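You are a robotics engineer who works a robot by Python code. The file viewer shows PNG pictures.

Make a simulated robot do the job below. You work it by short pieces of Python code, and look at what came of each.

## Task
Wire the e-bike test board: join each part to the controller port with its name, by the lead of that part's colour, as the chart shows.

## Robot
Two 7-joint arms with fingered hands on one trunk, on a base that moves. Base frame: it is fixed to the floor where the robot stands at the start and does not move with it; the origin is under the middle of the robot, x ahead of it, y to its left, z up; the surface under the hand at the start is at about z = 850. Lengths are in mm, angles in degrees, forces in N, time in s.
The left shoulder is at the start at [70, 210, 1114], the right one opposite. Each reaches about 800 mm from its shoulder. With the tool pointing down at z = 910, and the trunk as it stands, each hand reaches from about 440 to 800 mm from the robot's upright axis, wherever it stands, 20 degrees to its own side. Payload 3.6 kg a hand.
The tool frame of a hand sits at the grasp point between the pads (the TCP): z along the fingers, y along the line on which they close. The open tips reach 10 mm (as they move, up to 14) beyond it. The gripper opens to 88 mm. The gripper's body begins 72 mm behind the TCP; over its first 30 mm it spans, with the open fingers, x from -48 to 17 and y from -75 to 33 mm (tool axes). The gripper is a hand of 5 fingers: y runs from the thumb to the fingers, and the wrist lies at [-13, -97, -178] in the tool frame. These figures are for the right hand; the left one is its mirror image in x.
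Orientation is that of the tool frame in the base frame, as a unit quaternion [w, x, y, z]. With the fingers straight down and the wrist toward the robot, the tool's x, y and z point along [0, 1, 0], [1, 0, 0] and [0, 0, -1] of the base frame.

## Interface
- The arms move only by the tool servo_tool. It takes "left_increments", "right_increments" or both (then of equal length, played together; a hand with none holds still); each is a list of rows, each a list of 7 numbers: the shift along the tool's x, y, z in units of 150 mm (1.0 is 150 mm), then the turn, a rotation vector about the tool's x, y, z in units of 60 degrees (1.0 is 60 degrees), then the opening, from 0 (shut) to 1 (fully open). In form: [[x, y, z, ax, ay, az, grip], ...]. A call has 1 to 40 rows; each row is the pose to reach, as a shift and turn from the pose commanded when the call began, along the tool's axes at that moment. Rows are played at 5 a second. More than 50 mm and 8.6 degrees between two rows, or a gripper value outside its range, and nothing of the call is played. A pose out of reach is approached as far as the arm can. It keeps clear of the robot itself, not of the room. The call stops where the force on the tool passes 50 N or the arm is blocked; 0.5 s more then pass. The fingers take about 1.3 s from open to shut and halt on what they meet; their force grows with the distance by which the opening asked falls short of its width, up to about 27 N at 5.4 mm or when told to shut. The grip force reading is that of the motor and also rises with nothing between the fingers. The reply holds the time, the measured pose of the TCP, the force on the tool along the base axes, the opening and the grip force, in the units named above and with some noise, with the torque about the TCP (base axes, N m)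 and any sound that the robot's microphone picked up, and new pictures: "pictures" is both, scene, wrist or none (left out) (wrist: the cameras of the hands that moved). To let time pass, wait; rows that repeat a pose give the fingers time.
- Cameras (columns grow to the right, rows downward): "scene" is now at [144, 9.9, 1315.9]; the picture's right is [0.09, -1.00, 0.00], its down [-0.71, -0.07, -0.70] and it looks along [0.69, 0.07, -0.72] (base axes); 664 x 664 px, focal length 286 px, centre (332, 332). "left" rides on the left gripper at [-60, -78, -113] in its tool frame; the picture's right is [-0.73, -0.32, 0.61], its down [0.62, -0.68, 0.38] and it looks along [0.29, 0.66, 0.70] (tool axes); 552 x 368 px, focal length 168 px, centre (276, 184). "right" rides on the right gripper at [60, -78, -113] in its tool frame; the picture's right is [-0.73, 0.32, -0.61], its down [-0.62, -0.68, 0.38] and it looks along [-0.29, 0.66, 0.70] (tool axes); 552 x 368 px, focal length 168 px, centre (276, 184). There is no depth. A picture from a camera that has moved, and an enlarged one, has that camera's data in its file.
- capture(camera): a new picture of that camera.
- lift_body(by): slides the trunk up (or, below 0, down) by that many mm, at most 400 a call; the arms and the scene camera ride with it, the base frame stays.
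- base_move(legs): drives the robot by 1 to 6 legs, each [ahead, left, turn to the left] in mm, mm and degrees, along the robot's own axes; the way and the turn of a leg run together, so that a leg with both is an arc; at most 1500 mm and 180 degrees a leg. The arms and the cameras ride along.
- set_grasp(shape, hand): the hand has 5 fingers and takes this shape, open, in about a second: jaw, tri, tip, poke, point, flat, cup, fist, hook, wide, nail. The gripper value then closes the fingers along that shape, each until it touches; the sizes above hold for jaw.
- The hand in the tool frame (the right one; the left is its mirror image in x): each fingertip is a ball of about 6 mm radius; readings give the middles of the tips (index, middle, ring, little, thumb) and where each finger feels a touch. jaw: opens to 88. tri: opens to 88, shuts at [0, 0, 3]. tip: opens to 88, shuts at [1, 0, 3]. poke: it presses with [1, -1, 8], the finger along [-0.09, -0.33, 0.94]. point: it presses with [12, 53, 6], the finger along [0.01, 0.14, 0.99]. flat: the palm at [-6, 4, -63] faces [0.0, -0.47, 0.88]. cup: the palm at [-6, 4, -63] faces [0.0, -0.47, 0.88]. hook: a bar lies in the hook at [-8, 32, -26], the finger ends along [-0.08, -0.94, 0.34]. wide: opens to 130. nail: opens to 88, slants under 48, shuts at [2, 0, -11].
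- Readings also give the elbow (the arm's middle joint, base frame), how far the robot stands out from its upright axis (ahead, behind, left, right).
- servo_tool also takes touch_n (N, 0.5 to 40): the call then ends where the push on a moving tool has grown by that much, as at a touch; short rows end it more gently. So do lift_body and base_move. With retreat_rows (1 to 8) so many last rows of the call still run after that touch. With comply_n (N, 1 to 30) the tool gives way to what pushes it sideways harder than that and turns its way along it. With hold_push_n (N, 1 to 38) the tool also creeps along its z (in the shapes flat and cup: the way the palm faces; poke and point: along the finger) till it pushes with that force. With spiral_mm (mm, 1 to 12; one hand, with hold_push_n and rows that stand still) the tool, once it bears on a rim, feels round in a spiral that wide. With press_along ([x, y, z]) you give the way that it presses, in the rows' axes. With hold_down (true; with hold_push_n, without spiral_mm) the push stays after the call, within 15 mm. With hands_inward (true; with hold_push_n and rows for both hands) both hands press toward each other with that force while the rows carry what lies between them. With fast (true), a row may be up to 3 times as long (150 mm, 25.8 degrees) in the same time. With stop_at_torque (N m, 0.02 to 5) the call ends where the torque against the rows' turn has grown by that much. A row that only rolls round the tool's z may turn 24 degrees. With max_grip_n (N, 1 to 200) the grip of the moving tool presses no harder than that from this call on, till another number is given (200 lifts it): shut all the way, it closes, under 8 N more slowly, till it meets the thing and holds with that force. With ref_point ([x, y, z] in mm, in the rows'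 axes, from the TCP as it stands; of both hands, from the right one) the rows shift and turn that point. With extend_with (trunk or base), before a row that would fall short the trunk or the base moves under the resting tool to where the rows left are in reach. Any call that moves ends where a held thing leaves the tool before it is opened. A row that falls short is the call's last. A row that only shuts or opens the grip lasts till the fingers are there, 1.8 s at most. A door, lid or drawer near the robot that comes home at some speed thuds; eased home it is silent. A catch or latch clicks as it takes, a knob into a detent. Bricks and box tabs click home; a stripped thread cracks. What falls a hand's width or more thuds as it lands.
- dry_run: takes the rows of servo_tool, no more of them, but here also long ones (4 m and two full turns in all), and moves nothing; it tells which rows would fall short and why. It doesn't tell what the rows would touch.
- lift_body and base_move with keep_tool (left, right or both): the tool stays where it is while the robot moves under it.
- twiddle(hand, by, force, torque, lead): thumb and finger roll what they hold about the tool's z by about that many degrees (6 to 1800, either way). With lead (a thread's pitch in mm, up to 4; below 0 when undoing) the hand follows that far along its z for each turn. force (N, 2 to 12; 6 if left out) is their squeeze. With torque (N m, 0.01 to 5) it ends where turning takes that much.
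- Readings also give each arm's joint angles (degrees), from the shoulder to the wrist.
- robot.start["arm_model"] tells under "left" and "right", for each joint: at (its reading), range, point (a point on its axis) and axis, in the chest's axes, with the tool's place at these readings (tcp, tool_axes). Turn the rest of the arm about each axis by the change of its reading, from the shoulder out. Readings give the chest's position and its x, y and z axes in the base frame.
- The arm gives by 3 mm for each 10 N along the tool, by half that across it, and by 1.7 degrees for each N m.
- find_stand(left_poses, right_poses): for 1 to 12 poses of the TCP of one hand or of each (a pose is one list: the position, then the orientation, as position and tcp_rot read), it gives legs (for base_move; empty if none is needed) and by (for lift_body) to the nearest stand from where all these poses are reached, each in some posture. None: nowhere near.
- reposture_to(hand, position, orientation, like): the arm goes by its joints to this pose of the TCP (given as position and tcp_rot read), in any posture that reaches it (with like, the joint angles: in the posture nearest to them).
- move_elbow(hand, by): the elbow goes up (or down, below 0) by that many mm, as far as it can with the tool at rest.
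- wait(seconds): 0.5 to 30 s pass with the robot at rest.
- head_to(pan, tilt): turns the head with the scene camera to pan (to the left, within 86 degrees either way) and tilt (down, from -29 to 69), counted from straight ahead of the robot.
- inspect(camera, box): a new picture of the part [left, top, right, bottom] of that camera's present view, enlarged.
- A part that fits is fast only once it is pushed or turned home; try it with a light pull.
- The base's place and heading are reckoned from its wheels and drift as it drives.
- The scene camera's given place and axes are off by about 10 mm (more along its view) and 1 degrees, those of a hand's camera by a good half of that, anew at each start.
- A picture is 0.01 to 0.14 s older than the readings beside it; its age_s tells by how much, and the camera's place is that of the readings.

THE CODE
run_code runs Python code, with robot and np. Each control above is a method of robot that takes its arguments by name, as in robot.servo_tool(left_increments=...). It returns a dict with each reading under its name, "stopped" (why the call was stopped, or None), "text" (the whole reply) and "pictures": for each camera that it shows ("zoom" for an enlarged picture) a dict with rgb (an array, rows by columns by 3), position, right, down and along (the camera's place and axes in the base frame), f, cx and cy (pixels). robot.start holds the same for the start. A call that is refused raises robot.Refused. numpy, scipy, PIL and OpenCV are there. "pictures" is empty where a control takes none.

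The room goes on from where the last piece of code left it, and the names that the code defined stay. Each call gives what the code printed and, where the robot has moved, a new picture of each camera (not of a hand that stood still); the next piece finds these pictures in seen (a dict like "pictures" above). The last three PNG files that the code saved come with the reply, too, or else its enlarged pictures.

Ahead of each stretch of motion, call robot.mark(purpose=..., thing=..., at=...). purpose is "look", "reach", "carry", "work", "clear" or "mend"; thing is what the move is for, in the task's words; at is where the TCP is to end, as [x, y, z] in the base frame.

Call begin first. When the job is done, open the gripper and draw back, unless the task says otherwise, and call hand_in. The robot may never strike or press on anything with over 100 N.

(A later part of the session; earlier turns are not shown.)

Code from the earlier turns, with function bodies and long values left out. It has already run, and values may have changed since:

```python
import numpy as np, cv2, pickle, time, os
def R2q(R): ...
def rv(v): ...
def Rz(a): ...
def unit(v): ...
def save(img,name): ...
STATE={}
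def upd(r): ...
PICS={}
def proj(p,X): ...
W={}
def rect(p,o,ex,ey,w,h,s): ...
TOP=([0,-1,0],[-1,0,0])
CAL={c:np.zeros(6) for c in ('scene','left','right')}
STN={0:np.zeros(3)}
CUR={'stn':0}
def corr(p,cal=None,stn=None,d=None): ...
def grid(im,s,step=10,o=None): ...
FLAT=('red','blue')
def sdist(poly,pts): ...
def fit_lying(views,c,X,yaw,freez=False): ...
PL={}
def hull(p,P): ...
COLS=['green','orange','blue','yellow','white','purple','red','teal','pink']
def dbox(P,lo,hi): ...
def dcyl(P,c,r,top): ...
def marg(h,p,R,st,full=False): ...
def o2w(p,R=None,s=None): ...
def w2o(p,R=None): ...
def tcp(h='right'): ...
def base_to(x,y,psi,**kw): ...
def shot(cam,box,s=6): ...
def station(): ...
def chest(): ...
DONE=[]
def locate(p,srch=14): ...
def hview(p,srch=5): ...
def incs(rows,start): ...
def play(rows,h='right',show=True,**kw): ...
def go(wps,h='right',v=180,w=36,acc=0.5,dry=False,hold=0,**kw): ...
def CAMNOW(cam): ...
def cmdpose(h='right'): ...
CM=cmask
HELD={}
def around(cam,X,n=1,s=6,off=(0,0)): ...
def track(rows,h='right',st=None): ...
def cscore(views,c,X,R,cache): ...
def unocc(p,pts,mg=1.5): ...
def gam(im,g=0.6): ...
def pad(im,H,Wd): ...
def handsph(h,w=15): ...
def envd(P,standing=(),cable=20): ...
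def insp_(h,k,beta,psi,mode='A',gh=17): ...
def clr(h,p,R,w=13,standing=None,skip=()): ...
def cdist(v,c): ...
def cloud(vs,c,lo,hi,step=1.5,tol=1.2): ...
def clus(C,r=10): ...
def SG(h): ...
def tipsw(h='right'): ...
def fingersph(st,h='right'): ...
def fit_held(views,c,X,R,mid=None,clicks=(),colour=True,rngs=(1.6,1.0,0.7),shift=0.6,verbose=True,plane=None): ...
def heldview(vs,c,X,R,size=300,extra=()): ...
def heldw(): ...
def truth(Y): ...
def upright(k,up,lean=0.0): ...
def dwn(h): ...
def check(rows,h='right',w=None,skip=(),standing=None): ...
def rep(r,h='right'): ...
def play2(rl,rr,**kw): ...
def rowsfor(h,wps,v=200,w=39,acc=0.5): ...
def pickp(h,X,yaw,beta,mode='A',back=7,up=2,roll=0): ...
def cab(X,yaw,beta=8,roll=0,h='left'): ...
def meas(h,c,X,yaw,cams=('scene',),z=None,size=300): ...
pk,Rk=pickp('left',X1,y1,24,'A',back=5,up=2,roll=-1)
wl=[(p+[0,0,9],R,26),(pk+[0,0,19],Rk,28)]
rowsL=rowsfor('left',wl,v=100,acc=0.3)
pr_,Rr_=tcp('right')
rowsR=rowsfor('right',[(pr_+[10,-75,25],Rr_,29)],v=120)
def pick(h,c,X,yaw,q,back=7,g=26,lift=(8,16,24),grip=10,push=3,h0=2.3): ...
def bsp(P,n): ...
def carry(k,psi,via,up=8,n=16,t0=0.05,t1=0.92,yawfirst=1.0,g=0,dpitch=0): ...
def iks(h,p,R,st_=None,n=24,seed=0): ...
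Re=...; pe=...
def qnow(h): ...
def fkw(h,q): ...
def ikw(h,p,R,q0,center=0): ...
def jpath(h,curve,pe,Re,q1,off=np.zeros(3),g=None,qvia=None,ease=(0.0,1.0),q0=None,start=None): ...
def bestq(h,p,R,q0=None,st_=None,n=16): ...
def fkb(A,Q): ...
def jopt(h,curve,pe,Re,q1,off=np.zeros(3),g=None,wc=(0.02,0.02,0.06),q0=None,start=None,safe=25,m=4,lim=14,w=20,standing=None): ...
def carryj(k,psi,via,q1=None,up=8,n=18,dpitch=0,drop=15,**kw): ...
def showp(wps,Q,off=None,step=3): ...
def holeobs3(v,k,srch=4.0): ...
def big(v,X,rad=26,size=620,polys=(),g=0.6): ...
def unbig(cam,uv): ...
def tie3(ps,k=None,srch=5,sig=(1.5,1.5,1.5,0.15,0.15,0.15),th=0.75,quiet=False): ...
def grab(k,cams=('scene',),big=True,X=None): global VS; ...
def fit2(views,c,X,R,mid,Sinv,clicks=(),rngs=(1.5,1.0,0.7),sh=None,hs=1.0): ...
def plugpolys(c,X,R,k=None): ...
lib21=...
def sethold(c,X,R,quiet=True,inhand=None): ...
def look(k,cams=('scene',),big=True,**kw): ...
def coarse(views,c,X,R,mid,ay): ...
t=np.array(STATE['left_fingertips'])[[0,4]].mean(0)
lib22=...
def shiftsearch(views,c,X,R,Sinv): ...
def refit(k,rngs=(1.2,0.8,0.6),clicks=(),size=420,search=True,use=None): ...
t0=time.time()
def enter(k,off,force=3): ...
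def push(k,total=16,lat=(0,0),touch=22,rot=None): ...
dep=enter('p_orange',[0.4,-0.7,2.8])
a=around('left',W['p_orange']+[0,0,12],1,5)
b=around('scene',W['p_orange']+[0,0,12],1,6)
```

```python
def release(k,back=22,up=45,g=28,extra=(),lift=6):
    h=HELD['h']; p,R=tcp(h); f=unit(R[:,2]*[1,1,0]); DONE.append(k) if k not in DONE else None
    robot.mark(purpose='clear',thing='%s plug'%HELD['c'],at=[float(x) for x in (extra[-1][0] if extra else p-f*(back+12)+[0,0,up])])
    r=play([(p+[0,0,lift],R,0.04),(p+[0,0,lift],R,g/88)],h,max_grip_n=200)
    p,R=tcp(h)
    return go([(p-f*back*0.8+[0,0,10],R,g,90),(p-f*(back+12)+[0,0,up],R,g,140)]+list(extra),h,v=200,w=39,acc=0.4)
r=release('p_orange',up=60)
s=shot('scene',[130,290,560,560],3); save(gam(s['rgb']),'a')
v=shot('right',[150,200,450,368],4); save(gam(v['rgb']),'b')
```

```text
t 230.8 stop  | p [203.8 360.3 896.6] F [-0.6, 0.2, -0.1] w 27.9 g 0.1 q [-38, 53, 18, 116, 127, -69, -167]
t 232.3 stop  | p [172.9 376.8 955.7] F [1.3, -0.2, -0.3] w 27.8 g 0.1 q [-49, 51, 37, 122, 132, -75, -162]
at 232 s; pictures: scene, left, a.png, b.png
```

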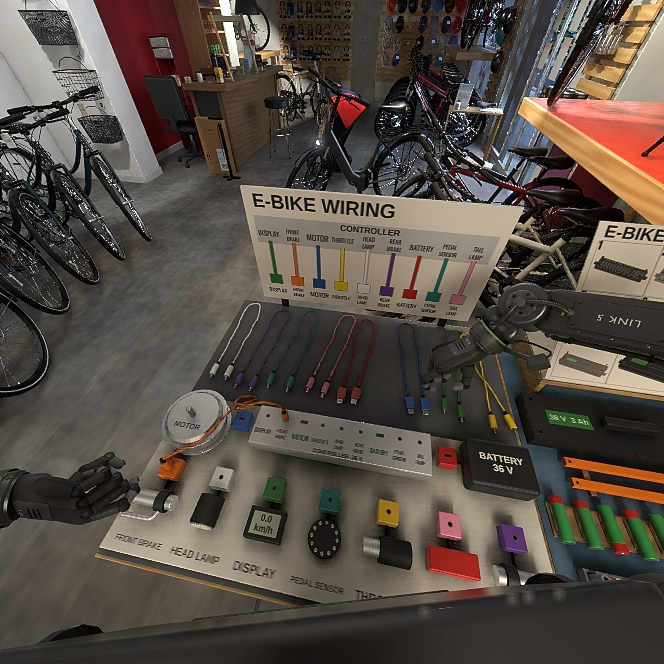

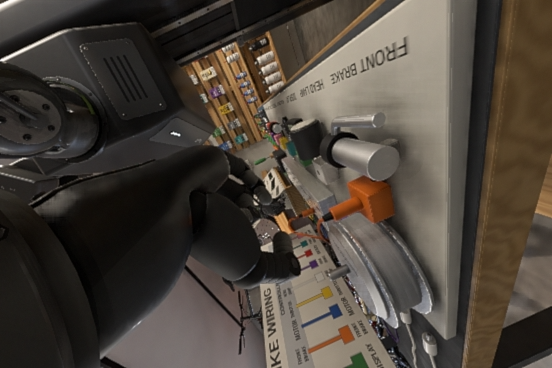

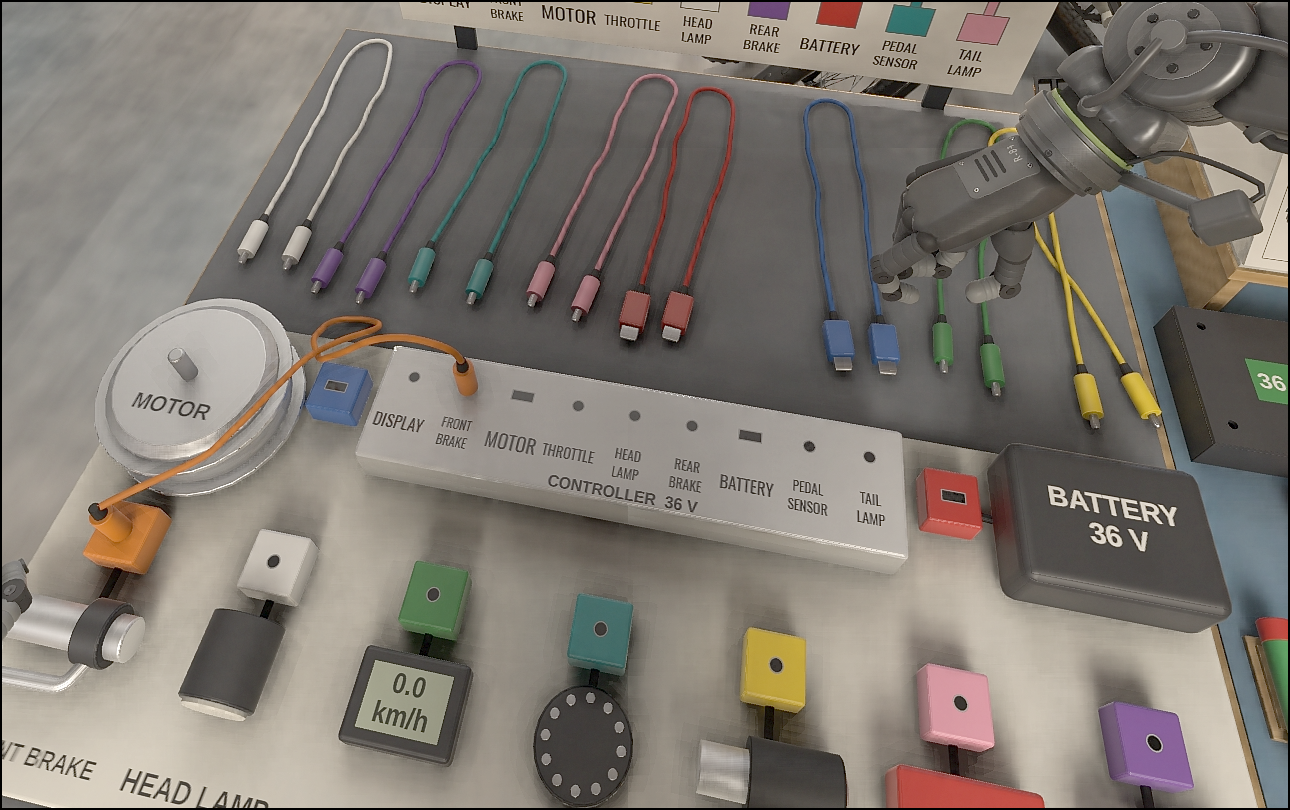

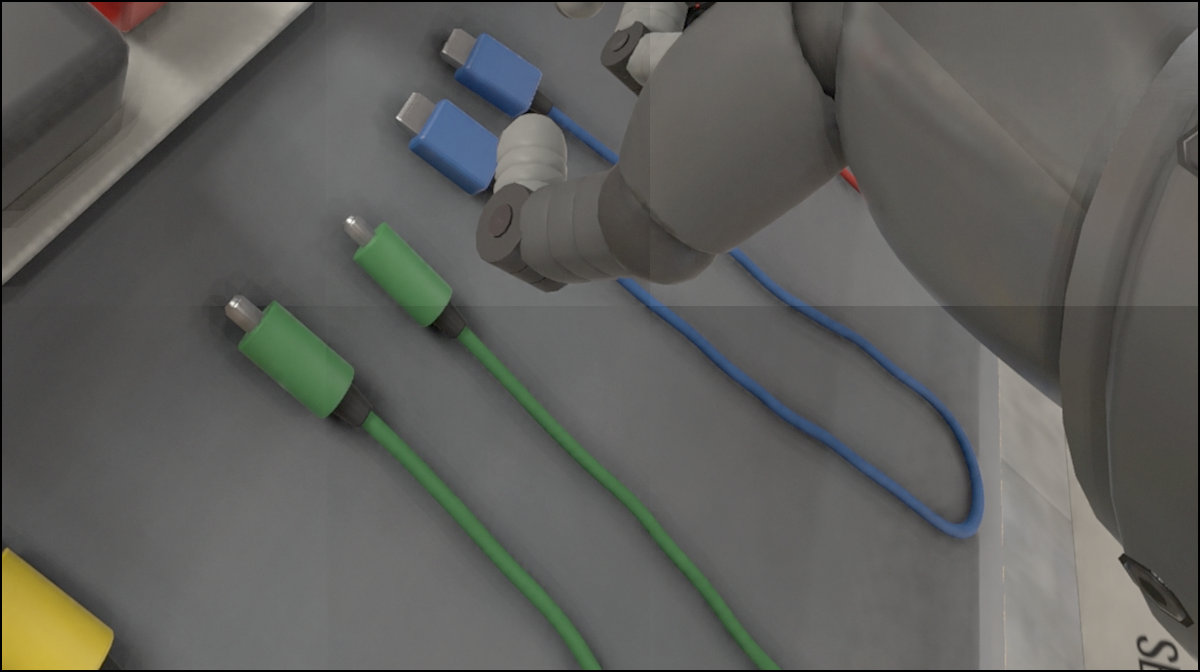

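```python
ims=[]
for n in ('s2','s3','s0'):
    c=corr(PICS[n]); ims.append(gam(rect(c,[580,-185,853],*TOP,110,150,4),0.6))
save(np.hstack(ims),'a')
s=shot('scene',[150,360,330,490],5); hview(s); cs=corr(s); l_=shot('left',[270,170,400,290],6); cl=corr(l_); r_=shot('right',[250,50,360,160],6); cr=corr(r_)
save(np.hstack([pad(gam(cl['rgb']),660,640),pad(gam(cr['rgb']),660,640)]),'b')
print(clus(cloud([cs,cl],'orange',(230,180,850),(400,340,970),tol=-0.3)).round(0).tolist())
```

```text
scene n 9 res 0.02 0.05 d [-0.24 -0.06 -0.11 -0.02  0.13 -0.06]
[[298.0, 183.0, 956.0, 83.0], [313.0, 188.0, 908.0, 826.0], [311.0, 189.0, 922.0, 104.0], [309.0, 190.0, 952.0, 144.0], [312.0, 189.0, 938.0, 28.0], [317.0, 192.0, 897.0, 27.0], [331.0, 198.0, 860.0, 507.0], [316.0, 195.0, 914.0, 5.0], [338.0, 202.0, 854.0, 357.0], [311.0, 205.0, 956.0, 145.0], [342.0, 205.0, 859.0, 263.0], [336.0, 204.0, 895.0, 110.0], [344.0, 209.0, 852.0, 43.0], [336.0, 215.0, 904.0, 98.0], [311.0, 218.0, 956.0, 154.0], [335.0, 229.0, 908.0, 122.0], [309.0, 232.0, 955.0, 114.0], [313.0, 239.0, 945.0, 161.0], [319.0, 245.0, 934.0, 180.0], [332.0, 245.0, 911.0, 129.0], [304.0, 247.0, 949.0, 72.0], [309.0, 253.0, 938.0, 142.0], [323.0, 253.0, 920.0, 215.0], [330.0, 260.0, 909.0, 274.0], [298.0, 258.0, 945.0, 31.0], [311.0, 262.0, 926.0, 223.0], [340.0, 262.0, 904.0, 35.0], [302.0, 267.0, 933.0, 23.0], [317.0, 269.0, 914.0, 217.0], [325.0, 273.0, 906.0, 82.0], [307.0, 274.0, 920.0, 71.0], [312.0, 281.0, 910.0, 99.0], [261.0, 287.0, 952.0, 155.0], [274.0, 289.0, 940.0, 92.0], [245.0, 294.0, 953.0, 103.0], [281.0, 295.0, 927.0, 122.0], [305.0, 294.0, 910.0, 30.0], [290.0, 299.0, 915.0, 150.0], [233.0, 300.0, 952.0, 44.0], [300.0, 298.0, 910.0, 1.0], [272.0, 304.0, 919.0, 73.0], [257.0, 311.0, 920.0, 57.0], [242.0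, 318.0, 919.0, 56.0], [232.0, 327.0, 918.0, 32.0]]
at 232 s; pictures: a.png, b.png
```

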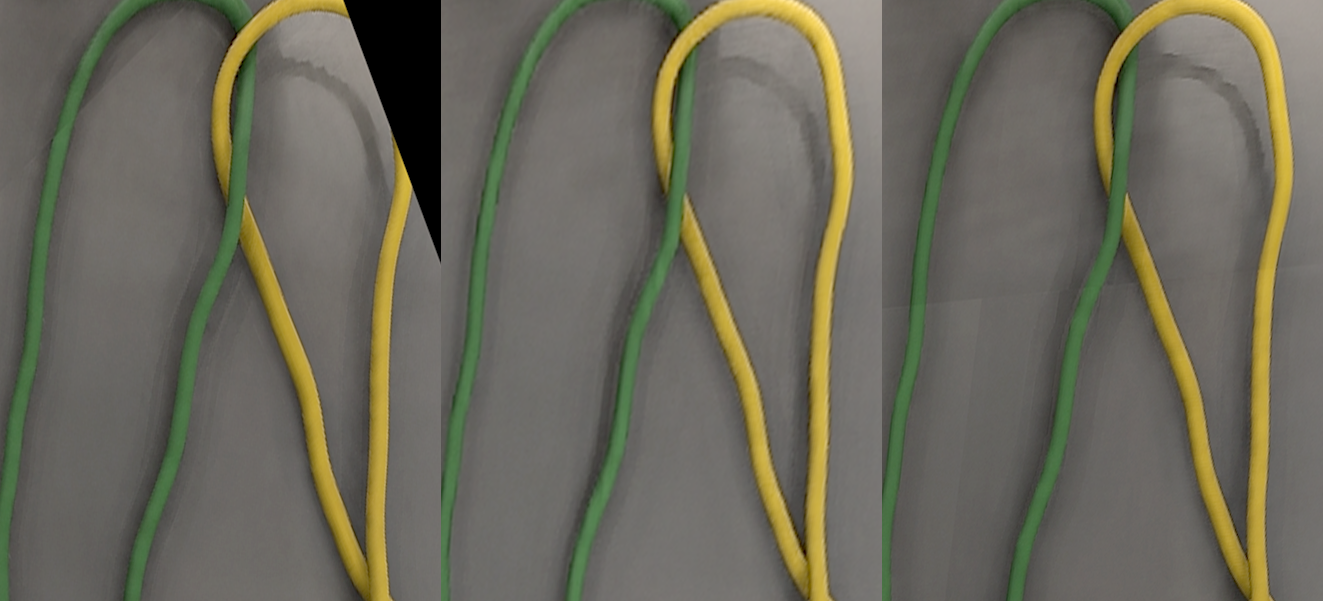

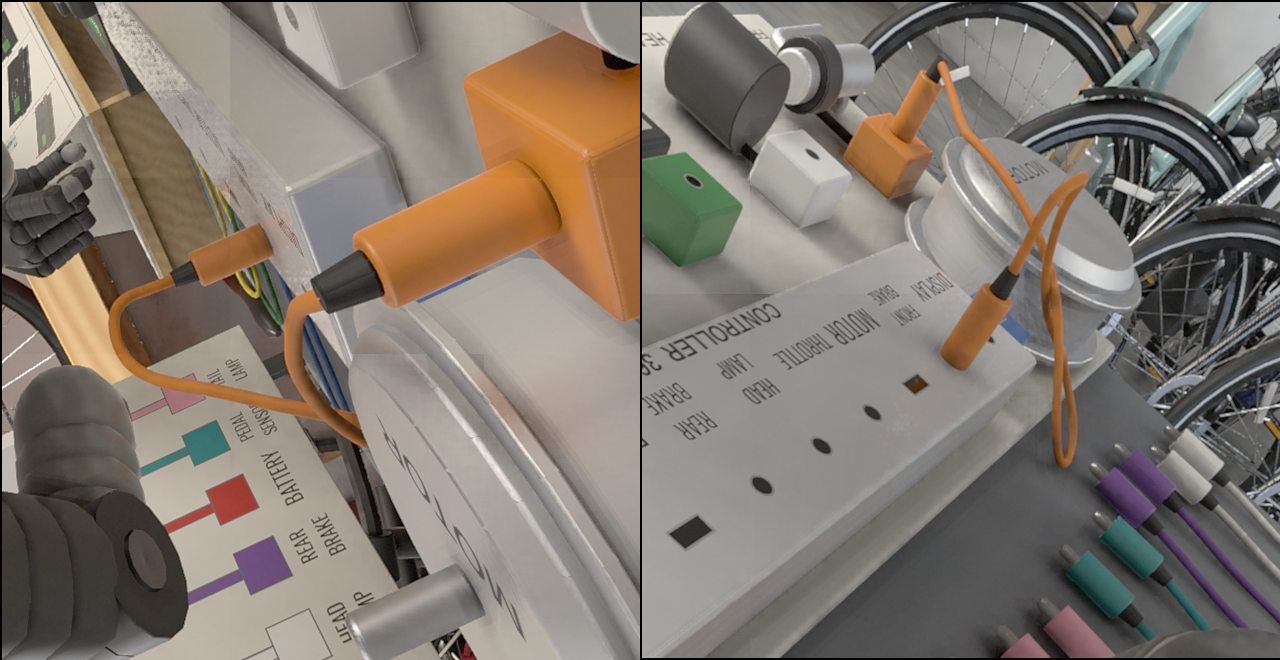

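```python
for psi in (-50,-42,-35,-28): print(psi,clr('right',*insp_('right','c_green',22,psi)),clr('right',*insp_('right','c_green',22,psi),w=26))
PZ={'Yb':pickp('right',[403,-222,856],2,24),'tmp':pickp('right',[500,-143,860],0,24),'G1':pickp('right',[415,-160,856],1,24),'G0':pickp('right',[426,-126,856],0,24)}
t0=time.time()
for s_ in [station(),(-50,-30,15,1190),(-60,-80,15,1190),(-60,-80,0,1190),(-40,-140,15,1190),(-100,-80,15,1190),(-130,-40,15,1190)]:
    print(np.round(s_),{k:marg('right',*v,s_) for k,v in PZ.items()})
for s_ in [(x,y,a,1190) for x in (-100,-170,-240) for y in (40,140,240) for a in (-15,0,20)]:
    print(s_,[marg('right',*insp_('right','c_green',22,ps),s_) for ps in (-42,-32)],end=' | ')
print(time.time()-t0)
```

```text
-50 [(-8.0, 'parts', 69), (3.2, 'b_white', 69)] [(-8.0, 'parts', 69), (3.2, 'b_white', 69)]
-42 [(-8.3, 'parts', 69), (8.0, 'b_white', 69)] [(-8.3, 'parts', 69), (8.0, 'b_white', 69)]
-35 [(-8.3, 'parts', 69), (11.3, 'c_orange', 16)] [(-8.3, 'parts', 69), (10.2, 'c_orange', 14)]
-28 [(-8.3, 'parts', 69), (7.9, 'c_orange', 16)] [(-8.3, 'parts', 69), (6.8, 'c_orange', 15)]
[ -44.   32.   15. 1193.] {'Yb': 14, 'tmp': 10, 'G1': 19, 'G0': 21}
[ -50  -30   15 1190] {'Yb': 19, 'tmp': 13, 'G1': 23, 'G0': 24}
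[ -60  -80   15 1190] {'Yb': 21, 'tmp': 15, 'G1': 24, 'G0': 25}
[ -60  -80    0 1190] {'Yb': 18, 'tmp': -1, 'G1': 20, 'G0': 20}
[ -40 -140   15 1190] {'Yb': 27, 'tmp': 20, 'G1': 29, 'G0': 30}
[-100  -80   15 1190] {'Yb': 17, 'tmp': -1, 'G1': 21, 'G0': 22}
[-130  -40   15 1190] {'Yb': 10, 'tmp': -1, 'G1': 13, 'G0': 13}
(-100, 40, -15, 1190) [-1, -1] | (-100, 40, 0, 1190) [-1, -1] | (-100, 40, 20, 1190) [-1, -1] | (-100, 140, -15, 1190) [-1, -1] | (-100, 140, 0, 1190) [-1, -1] | (-100, 140, 20, 1190) [-1, -1] | (-100, 240, -15, 1190) [-1, -1] | (-100, 240, 0, 1190) [-1, -1] | (-100, 240, 20, 1190) [-1, -1] | (-170, 40, -15, 1190) [-1, -1] | (-170, 40, 0, 1190) [-1, -1] | (-170, 40, 20, 1190) [-1, -1] | (-170, 140, -15, 1190) [-1, 1] | (-170, 140, 0, 1190) [-1, -1] | (-170, 140, 20, 1190) [-1, -1] | (-170, 240, -15, 1190) [-1, 4] | (-170, 240, 0, 1190) [-1, -1] | (-170, 240, 20, 1190) [-1, -1] | (-240, 40, -15, 1190) [-1, -1] | (-240, 40, 0, 1190) [-1, 6] | (-240, 40, 20, 1190) [0, 0] | (-240, 140, -15, 1190) [2, 9] | (-240, 140, 0, 1190) [1, 6] | (-240, 140, 20, 1190) [-1, -1] | (-240, 240, -15, 1190) [6, 16] | (-240, 240, 0, 1190) [0, 7] | (-240, 240, 20, 1190) [-1, -1] | 0.2344202995300293
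at 232 s; pictures: none, as the robot has not moved
```

```python
res=[]
for x in range(-340,-90,40):
  for y in range(0,330,40):
    for a in (-45,-30,-15,0,15):
      for z in (1060,1130,1190):
        m=marg('right',*insp_('right','c_green',22,-33),(x,y,a,z))
        if m>=12: res.append((round(np.hypot(x+44,y-32)+3*abs(a-15)+0.5*abs(z-1190)),x,y,a,z,m))
print(sorted(res)[:14])
print([marg('left',*insp_('left','c_green',22,ps),station()) for ps in (-95,-85,-78)])
s=shot('scene',[90,440,540,610],3); hview(s); cs=corr(s)
c0=corr(PICS['s0']); c2=corr(PICS['s2']); print(c0['position'],c2['position'],cs['position'])
def height(x,y,w=30,h=30,vs=None):
    o=[]
    for z in np.arange(862,902,1.0):
        a,b=[rect(v,[x,y,z],*TOP,w,h,3).astype(np.float32).mean(2) for v in vs]; a-=a.mean(); b-=b.mean(); o.append(((a*b).sum()/np.sqrt((a*a).sum()*(b*b).sum()+1e-6),z))
    return max(o)
for n,x,y in (('display',135,177),('pedal',135,82),('pedal2',150,70)): print(n,height(x,y,vs=(c2,cs)),height(x,y,vs=(c0,cs)))
save(grid(gam(rect(cs,[160,80,882],*TOP,700,160,1.6)),1.6,20),'a')
```

```text
[(258, -300, 0, 15, 1190, 13), (296, -340, 40, 15, 1190, 18), (300, -340, 80, 15, 1190, 14), (309, -340, 120, 15, 1190, 12), (316, -300, 120, 0, 1190, 16), (321, -300, 40, 15, 1060, 12), (322, -340, 160, 15, 1190, 12), (326, -340, 40, 15, 1130, 15), (328, -340, 0, 15, 1130, 14), (330, -340, 80, 15, 1130, 12), (331, -300, 160, 0, 1190, 14), (340, -340, 200, 15, 1190, 13), (346, -300, 120, 0, 1130, 12), (351, -300, 200, 0, 1190, 14)]
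[-1, -1, 5]
scene n 11 res 0.02 0.04 d [-0.33 -0.01 -0.07 -0.02  0.13 -0.06]
[ 136.19   11.95 1336.71] [  96.81   48.69 1310.29] [  85.13   60.6  1414.32]
display (np.float32(0.014091339), np.float64(897.0)) (np.float32(0.92847484), np.float64(878.0))
pedal (np.float32(0.07302393), np.float64(901.0)) (np.float32(0.6775599), np.float64(870.0))
pedal2 (np.float32(-0.24579252), np.float64(890.0)) (np.float32(0.88238764), np.float64(870.0))
at 232 s; pictures: a.png
```

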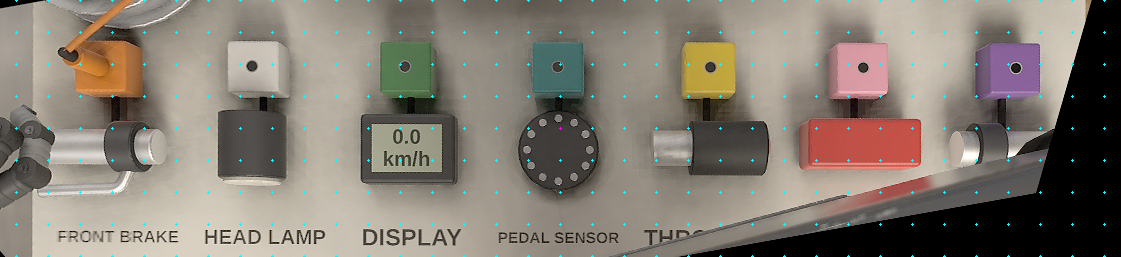

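```python
lib23='''
def envd(P,standing=(),cable=12):
    D={'table':dbox(P,[48,-900,800],[690,430,850]),'board':dbox(P,[67,-262,800],[349.6,425,860]),'ctrl':dbox(P,[262,-82,800],[336,246,895.5]),'batt':dbox(P,[260,-254,800],[339,-143,900]),
       'motor':np.minimum(dcyl(P,[287,360],59,904),dcyl(P,[287,360],46,913)),'axle':dcyl(P,[287,360],6,937),
       'fbrake':dbox(P,[108,328,800],[168,412,891]),'lamp':dbox(P,[125,251,800],[172,294,902]),'display':dbox(P,[126,145,800],[168,207,878.5]),'pedal':dcyl(P,[146,81],25,871),
       'throttle':dbox(P,[131,-52,800],[165,21,893]),'tail':dbox(P,[135,-146,800],[166,-69,886]),'rbrake':dbox(P,[108,-250,800],[168,-165,891]),
       'chart':dbox(P,[668,-200,850],[690,362,1190]),'box':dbox(P,[350,-600,800],[470,-275,895]),'shelf':dbox(P,[480,-700,800],[720,-290,950])}
    for c in COLS:
        X=W['p_'+c]; D['b_'+c]=dbox(P,[X[0]-15,X[1]-15,800],X+[15,15,0])
    for k in standing:
        X=W[k]; D[k]=np.minimum(dbox(P,X-[5.5,9,0],X+[5.5,9,28]) if k[2:] in FLAT else dcyl(P,X,6.5,X[2]+28),dcyl(P,X,3.5,X[2]+28+cable))
    return D
'''
open('lib23.py','w').write(lib23); exec(lib23)
print(clr('right',*insp_('right','c_green',20,-33)))
PZ=[('left',pickp('left',[403,-222,856],2,24)),('left',pickp('left',[500,-143,860],0,24)),('left',pickp('left',[540,-150,1010],0,-5)),('right',pickp('right',[415,-160,856],1,24))]
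res=[]
for x in range(-120,61,30):
  for y in range(-330,60,30):
    for a in (-45,-30,-20,-10,0,15):
        m=[marg(h,*v,(x,y,a,1190)) for h,v in PZ]
        if min(m)>=8: res.append((round(np.hypot(x+44,y-32)+3*abs(a-15)-5*min(m)),x,y,a,m))
for o in sorted(res)[:12]: print(o)
```

```text
[(7.9, 'display', 69), (10.4, 'c_orange', 16)]
(34, 0, 0, -10, [27, 25, 27, 19])
(34, 0, 30, -10, [21, 20, 32, 17])
(37, 30, -30, 0, [21, 21, 30, 28])
(38, 30, -60, 0, [27, 25, 32, 30])
(39, 60, -60, 0, [29, 29, 34, 29])
(41, 30, 0, -10, [29, 31, 35, 23])
(44, 30, 30, -10, [23, 27, 33, 21])
(47, 30, -30, -10, [34, 31, 36, 25])
(51, 0, -30, -10, [31, 25, 28, 20])
(51, 30, 0, 0, [15, 15, 27, 25])
(51, 60, -30, 0, [23, 26, 32, 26])
(54, -30, -30, -10, [29, 17, 34, 17])
at 232 s; pictures: none, as the robot has not moved
```

```python
def basepose():
    b=STATE['robot x, y, heading']; c=o2w(np.array([b[0],b[1],0.])); return c[0],c[1],b[2]+STN[CUR['stn']][2]
def relst(p,R,new):
    """the pose that becomes (p,R) once the base has gone to new=(x,y,psi)"""
    x,y,a=basepose(); Q=Rz(a-new[2]); return np.array([x,y,0])+Q@(np.array(p,float)-[new[0],new[1],0]),Q@R
def line(h,pe,via=(),n=16,off=np.zeros(3),Re=None):
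    p,R=tcp(h); return bsp([p+R@off]+[np.array(v,float) for v in via]+[pe+(Re@off if Re is not None else 0)],n)
def moveto(h,pe,Re,via=(),g=26,q1=None,n=16,show=True,**kw):
    q1=bestq(h,pe,Re) if q1 is None else q1; wps,Q=jopt(h,line(h,pe,via,n),pe,Re,q1,g=g,**kw)
    if show: showp(wps,Q,np.zeros(3),4)
    return wps
NS=(-20,0,-10)
s=shot('scene',[400,380,540,450],6); hview(shot('scene',[240,380,540,560],3)); 
s['d']=np.array([-.25,-.05,-.1,-.02,.13,-.06]); cs=corr(s)
for key in (('yellow',0),('yellow',1),('green',0),('green',1)):
    X,y,e=fit_lying([cs],key[0],np.r_[PL[key][:2],856],PL[key][-1]); print(key,PL[key],X,y,e)
pk,Rk=pickp('left',[403,-222,856],2,24)
pe,Re=relst(pk+[0,10,130],Rk,NS); print(pe)
wl=moveto('left',pe,Re,via=[(190,390,1040),(350,280,1060),(440,100,1030)])
rowsL=rowsfor('left',wl,v=220); check(rowsL,'left'); track(rowsL,'left')
pr_,Rr_=tcp('right'); rowsR=rowsfor('right',[(pr_+[-20,-70,50],Rr_,26)],v=100); check(rowsR,'right')
```

```text
scene n 23 res 0.02 0.05 d [-0.06 -0.15  0.09 -0.01  0.16 -0.05]
Traceback (most recent call last):
  File "code153", line 16, in <module>
    X,y,e=fit_lying([cs],key[0],np.r_[PL[key][:2],856],PL[key][-1]); print(key,PL[key],X,y,e)
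                                ~~~~~^^^^^^^^^^^^^^^^^
ValueError: setting an array element with a sequence. The requested array has an inhomogeneous shape after 1 dimensions. The detected shape was (2,) + inhomogeneous part.
at 232 s; pictures: 1730_zoom.png, 1731_zoom.png, 1732_zoom.png
```

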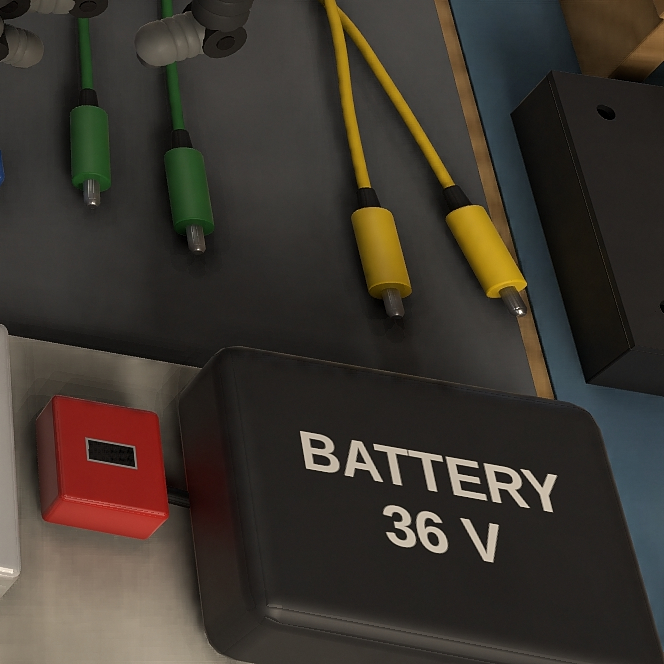

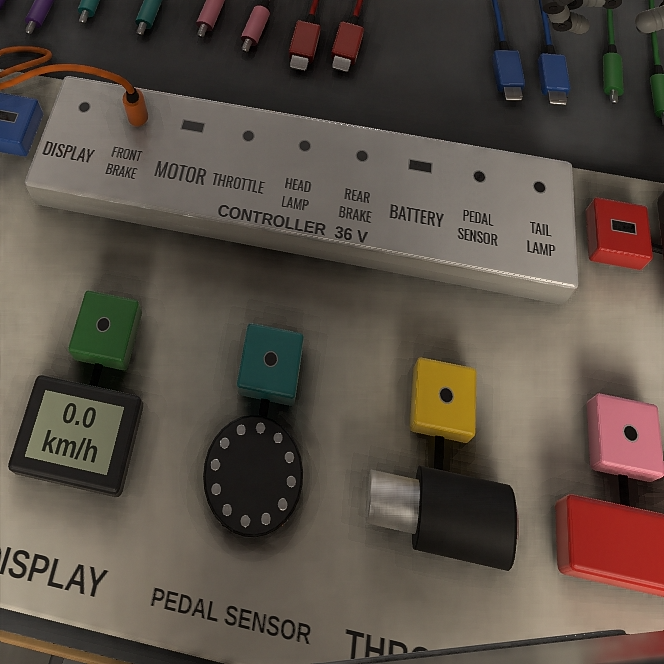

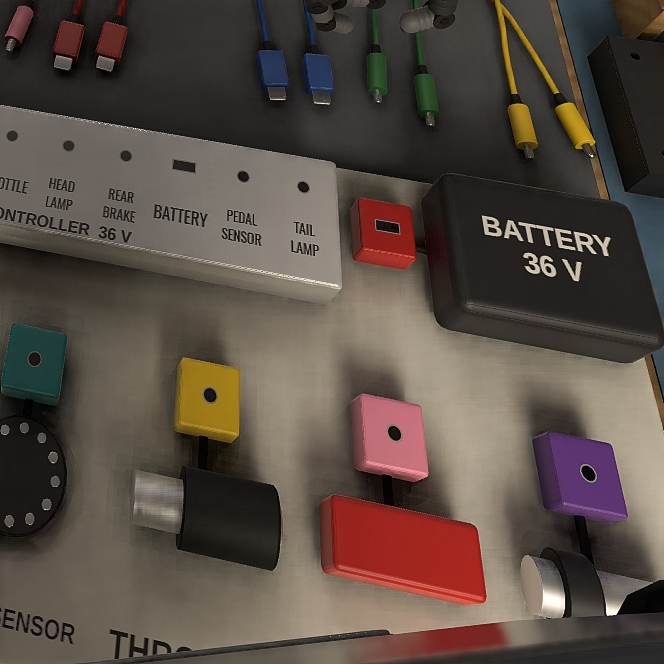

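```python
print(PL['yellow',0])
for key in (('yellow',0),('yellow',1),('green',0),('green',1)):
    X,y,e=fit_lying([cs],key[0],np.r_[PL[key][0][:2],856],PL[key][1]); print(key,X,round(y,1),round(e,2)); PL[key]=(X,y)
pk,Rk=pickp('left',*PL['yellow',0],24)
pe,Re=relst(pk+[0,10,130],Rk,NS); print(pe)
wl=moveto('left',pe,Re,via=[(190,390,1040),(350,280,1060),(440,100,1030)])
rowsL=rowsfor('left',wl,v=220); check(rowsL,'left'); track(rowsL,'left')
pr_,Rr_=tcp('right'); rowsR=rowsfor('right',[(pr_+[-20,-70,50],Rr_,26)],v=100); check(rowsR,'right')
def blank(): save(np.zeros((8,8,3),np.uint8),'a')
blank()
```

```text
(array([ 403.29, -221.9 ,  853.3 ]), np.float64(1.734738227912184))
('yellow', 0) [ 401.61 -221.71  856.  ] 1.3 0.15
('yellow', 1) [ 408.95 -257.51  856.  ] 16.3 0.2
('green', 0) [ 424.76 -126.77  856.  ] -3.0 0.25
('green', 1) [ 413.7  -159.43  856.  ] 0.6 0.2
[430.58  11.79 976.6 ]
goal q [(23, [80, 8, -86, 74, 112, -58, -14]), (22, [105, 1, -125, 74, -15, 40, 139])]
   [ 270.  326. 1039.] z [ 0.7 -0.3 -0.6] [-8, 61, 13, 128, 121, -66, -106]
   [ 342.  253. 1047.] z [ 0.4 -0.3 -0.9] [34, 51, -25, 121, 104, -67, -62]
   [ 413.  133. 1028.] z [ 0.  -0.2 -1. ] [65, 31, -60, 100, 98, -65, -32]
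   [431.  12. 977.] z [-0.4 -0.2 -0.9] [80, 8, -86, 74, 112, -58, -14]
rows 17 clear [(46.6, 'p_orange', 13, 0), (87.4, 'axle', 14, 3), (116.8, 'c_orange', 17, 10)] | dry: every row is in reach 
track: max err 147.2 min margin 1 end q [-65. 146.  53. 115. 163. -15. -47.] max step 15.0
rows 7 clear [(77.8, 'ctrl', 4, 0), (88.9, 'batt', 0, 3)] | dry: every row is in reach
at 232 s; pictures: scene, a.png
```

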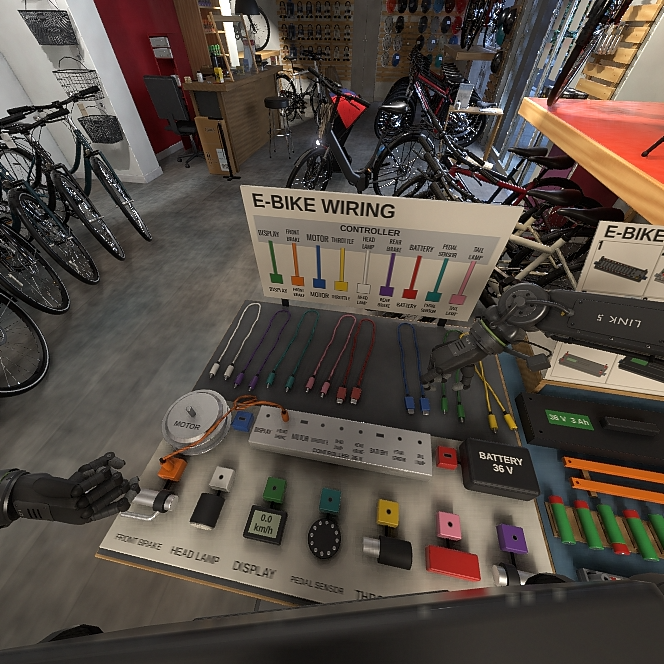

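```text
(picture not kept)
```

```python
d=robot.dry_run(left_increments=incs(rowsL,cmdpose('left'))); print({k:v for k,v in d.items() if k!='pictures'})
robot.mark(purpose='reach',thing='left yellow plug, to unhook the yellow lead from the green',at=[float(x) for x in pk])
r=play2(rowsL,rowsR); print(r['left_elbow'])
```

```text
{'stopped': None, 'text': 'every row is in reach\nleft fingertips at the last pose, as now bent (base frame): [[442.0, -4.0, 989.0], [449.0, 25.0, 1013.0], [462.0, 35.0, 1013.0], [471.0, 40.0, 1015.0], [424.0, 32.0, 990.0]]', 'every row is in reach': '', 'left fingertips at the last pose, as now bent (base frame)': [[442.0, -4.0, 989.0], [449.0, 25.0, 1013.0], [462.0, 35.0, 1013.0], [471.0, 40.0, 1015.0], [424.0, 32.0, 990.0]]}
t 236.0 stop  | p [ 406.5  144.  1033. ] F [0.3, -0.1, 0.3] w 26.7 g 0.0 q [-66, 146, 56, 105, 159, -28, -70]
   > left hand out of reach, approached as far as the arm can: row 12 (row 12: joint 1, 2 at its end (1 is at the shoulder); short by 18.0 mm and 4.0 degrees)
t 236.0 stop  | p [ 387.9 -170.9  984.4] F [0.3, -0.9, 0.2] w 26.7 g 0.1 q [117, 82, -126, 111, -52, 71, 114]
[172.5, 459.1, 1290.4]
at 236 s; pictures: scene, right, left
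```

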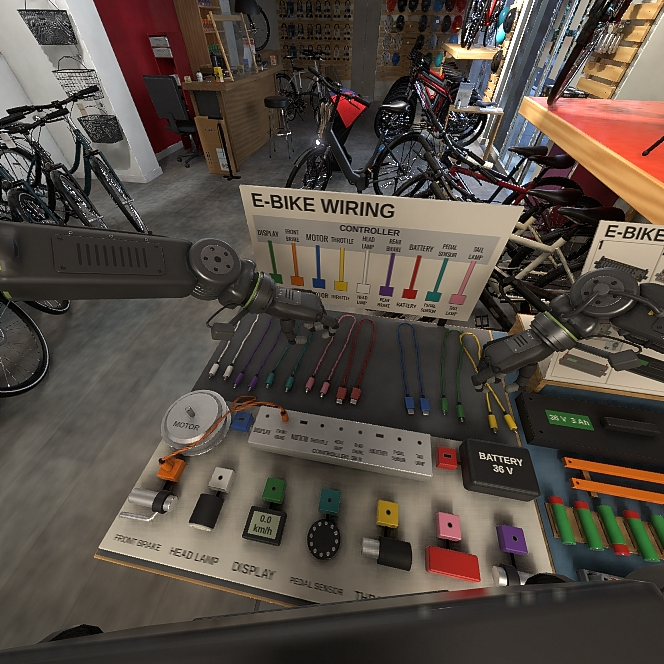

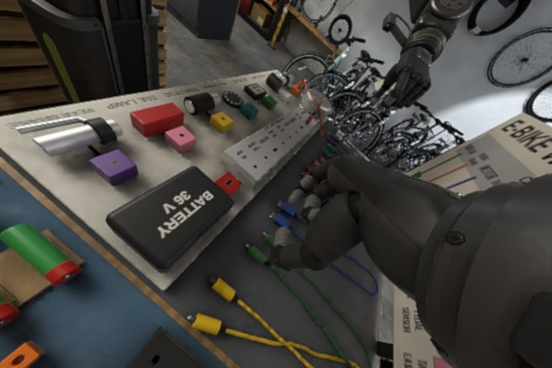

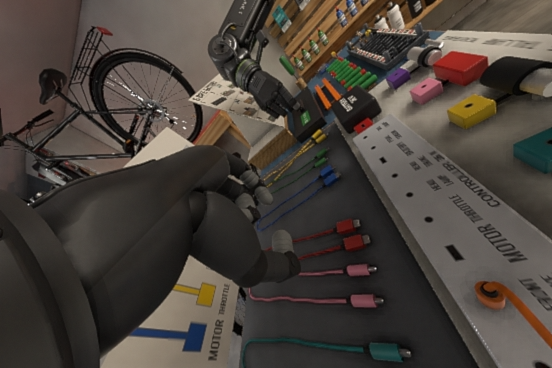

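```python
def jline(h,q1,n=10,q0=None):
    q0=qnow(h) if q0 is None else q0; pc,Rc=chest(); Q=q0+(np.array(q1)-q0)*np.linspace(0,1,n+1)[:,None]; p,R,P=fkb(ARM[h],Q); p=p@Rc.T+pc; R=Rc@R; P=P@Rc.T+pc
    for i in range(0,n+1,2): print('  ',p[i].round(0),'elbow',P[i,3].round(0),'wrist',P[i,5].round(0),clr(h,p[i],R[i],30)[0])
pe2=pe+[0,0,40]
for o in iks('left',pe2,Re)[:4]: print(o)
q1=ikw('left',pe2,Re,[80,8,-86,74,112,-58,-14])[0]; jline('left',q1)
```

```text
(28, array([ 92.,   9., -97.,  76., 127., -53., -16.]), array([ 261.,  346., 1202.]))
(24, array([ 109.,    2., -123.,   76.,  -15.,   43.,  142.]), array([ 257.,  314., 1281.]))
(3, array([ 121.,   -8., -144.,   76., -156.,  -44.,  -62.]), array([ 246.,  259., 1327.]))
   [ 404.  142. 1035.] elbow [ 174.  459. 1290.] wrist [ 379.  281. 1181.] (119.8, 'c_orange', 17)
   [ 406.  443. 1098.] elbow [  12.  532. 1310.] wrist [ 298.  525. 1249.] (204.5, 'motor', 17)
   [ 334.  559. 1045.] elbow [ -82.  553. 1199.] wrist [ 196.  641. 1168.] (199.4, 'motor', 15)
   [387. 444. 962.] elbow [ -20.  531. 1070.] wrist [ 266.  585. 1044.] (70.6, 'motor', 17)
   [457. 201. 986.] elbow [ 140.  463. 1053.] wrist [ 422.  385. 1063.] (117.3, 'c_orange', 17)
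   [ 431.   12. 1017.] elbow [ 260.  346. 1164.] wrist [ 463.  136. 1174.] (149.9, 'chart', 68)
at 236 s; pictures: none, as the robot has not moved
```

```python
def reposture(h,p,R,q):
    po,Ro=w2o(p,R); r=upd(robot.reposture_to(hand=h,position=[float(x) for x in po],orientation=R2q(Ro),like=[float(x) for x in q])); rep(r,h); return r
robot.mark(purpose='mend',thing='left arm posture, on the way to the yellow plug',at=[float(x) for x in pe2])
try: r=reposture('left',pe2,Re,q1)
except robot.Refused as e: print('refused',e)
```

```text
t 240.2 stop  | p [ 430.3   11.9 1016. ] F [0.2, -0.2, -0.3] w 26.7 g 0.1 q [81, 9, -80, 77, 109, -64, -10]
at 240 s; pictures: scene, left
```

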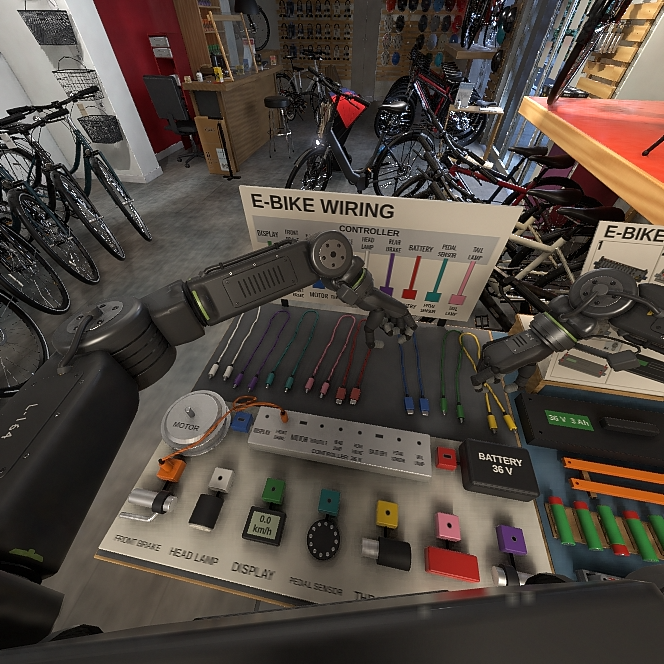

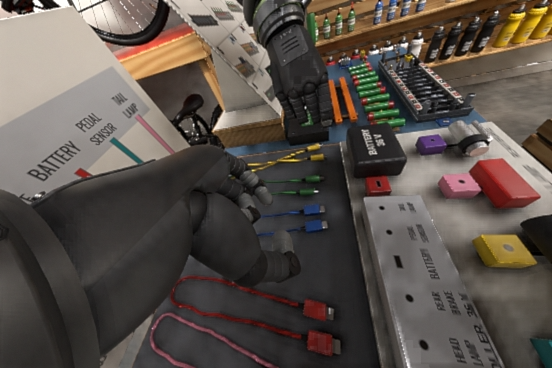

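```python
robot.mark(purpose='reach',thing='left yellow plug, to unhook the yellow lead from the green',at=[float(x) for x in pk])
def relocate():
    c=CAMNOW('scene'); u=proj(c,np.array([[x,y,880.] for x in (150,340) for y in (-130,250)])); l,t=np.maximum(u.min(0),0); r_,b=np.minimum(u.max(0),664)
    s=shot('scene',[float(int(l)),float(int(t)),float(int(r_)),float(int(b))],4); locate(s); blank(); return corr(s)
r=base_to(*NS); cs=relocate(); print(basepose(),tcp('left')[0],tcp('right')[0])
```

```text
base [-21.9, 4.8, -9.7] None
located [-0.63 -0.01 -0.09] n 22 res 0.03 0.06 d [ 0.34 -0.03 -0.48  0.01  0.02  0.01]
(np.float64(-22.600175885319093), np.float64(5.293848732792848), np.float64(-9.789564637380625)) [ 403.06 -210.87 1016.4 ] [ 288.43 -358.09  983.2 ]
at 242 s; pictures: scene, right, left, a.png
```

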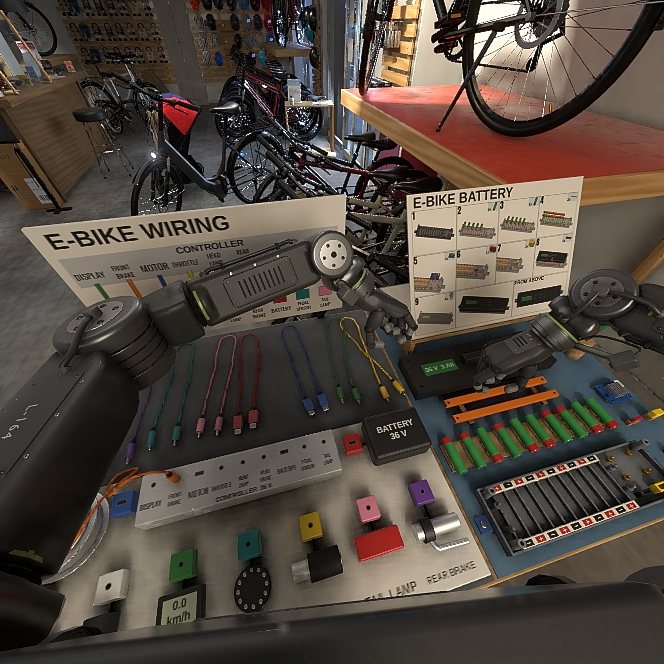

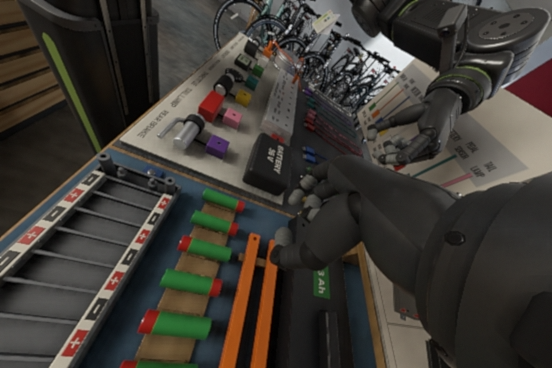

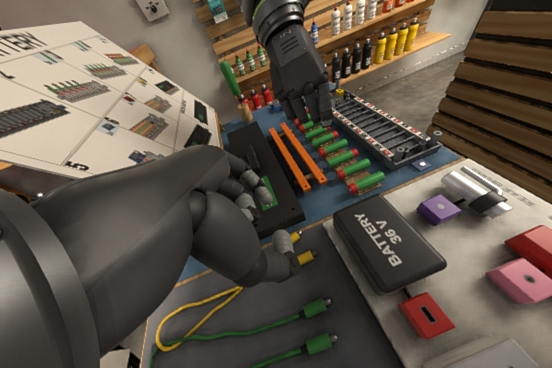

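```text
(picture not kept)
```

```python
Xy,yy=PL['yellow',0]
pk,Rk=pickp('left',Xy,yy,24,back=7,up=2,roll=-3); print(Rk[:,1])
rows=rowsfor('left',[(pk+[0,1.5,50],Rk,18),(pk+[0,1.5,14],Rk,18,100)],v=180); check(rows,'left',skip=('table',)); r=play(rows,'left',max_grip_n=200); print(r['left_fingertips'])
Xy,yy,q=meas('left','yellow',Xy,yy,z=856,size=400)
```

```text
[ 0.02 -1.    0.05]
rows 8 clear [(7.2, 'box', 8, 7), (63.4, 'shelf', 60, 2)] | dry: every row is in reach 
t 244.4 stop  | p [ 406.3 -222.1  859.6] F [0.0, 0.7, -0.5] w 18.5 g 0.1 q [64, 4, -83, 63, 104, -55, -28]
[[-2.3, 15.3, -9.5], [7.4, -4.5, -40.3], [21.6, -5.9, -47.2], [31.4, -7.2, -51.9], [-1.8, -16.4, -12.4]]
left no features
scene tie [ 0.24 -0.06 -0.51  0.    0.02  0.02] n 15  bad {}
plug [ 398.29 -222.37  856.26] yaw 1.9 shift [0.26 0.53 0.  ] tips(up,side,fwd) [[13.7, -14.8, -9.7], [14.5, 17.0, -11.6]]
at 244 s; pictures: scene, left, a.png
```

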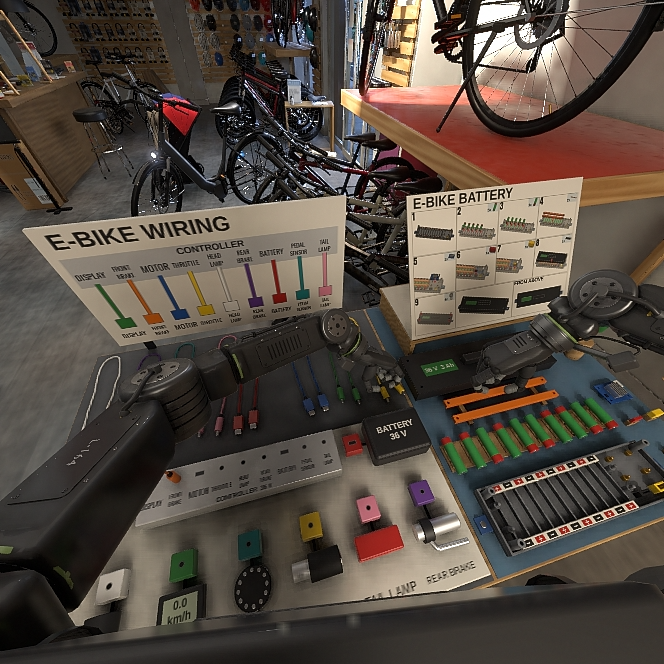

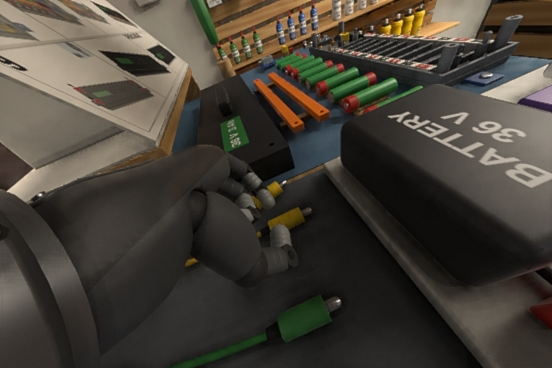

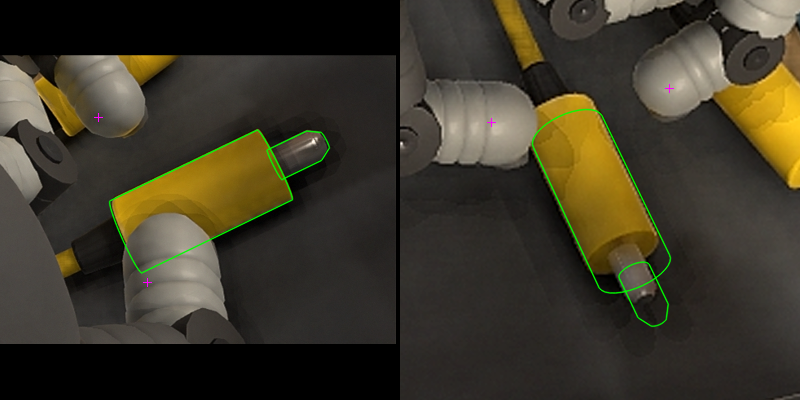

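```python
CAL['left'][:3]+=np.array([-2.4,2.8,0]); print(CAL['left'])
Xy,yy,q=meas('left','yellow',PL['yellow',0][0],1.3,z=856,size=400)
```

```text
[-4.51 -0.24 11.19 -0.06  0.2   0.58]
left no features
scene tie [ 0.24 -0.06 -0.52  0.    0.02  0.02] n 15  bad {}
plug [ 401.69 -221.17  856.09] yaw 1.9 shift [ 0.39 -0.88  0.53] tips(up,side,fwd) [[13.9, -15.9, -6.2], [14.7, 15.9, -8.2]]
at 244 s; pictures: a.png
```

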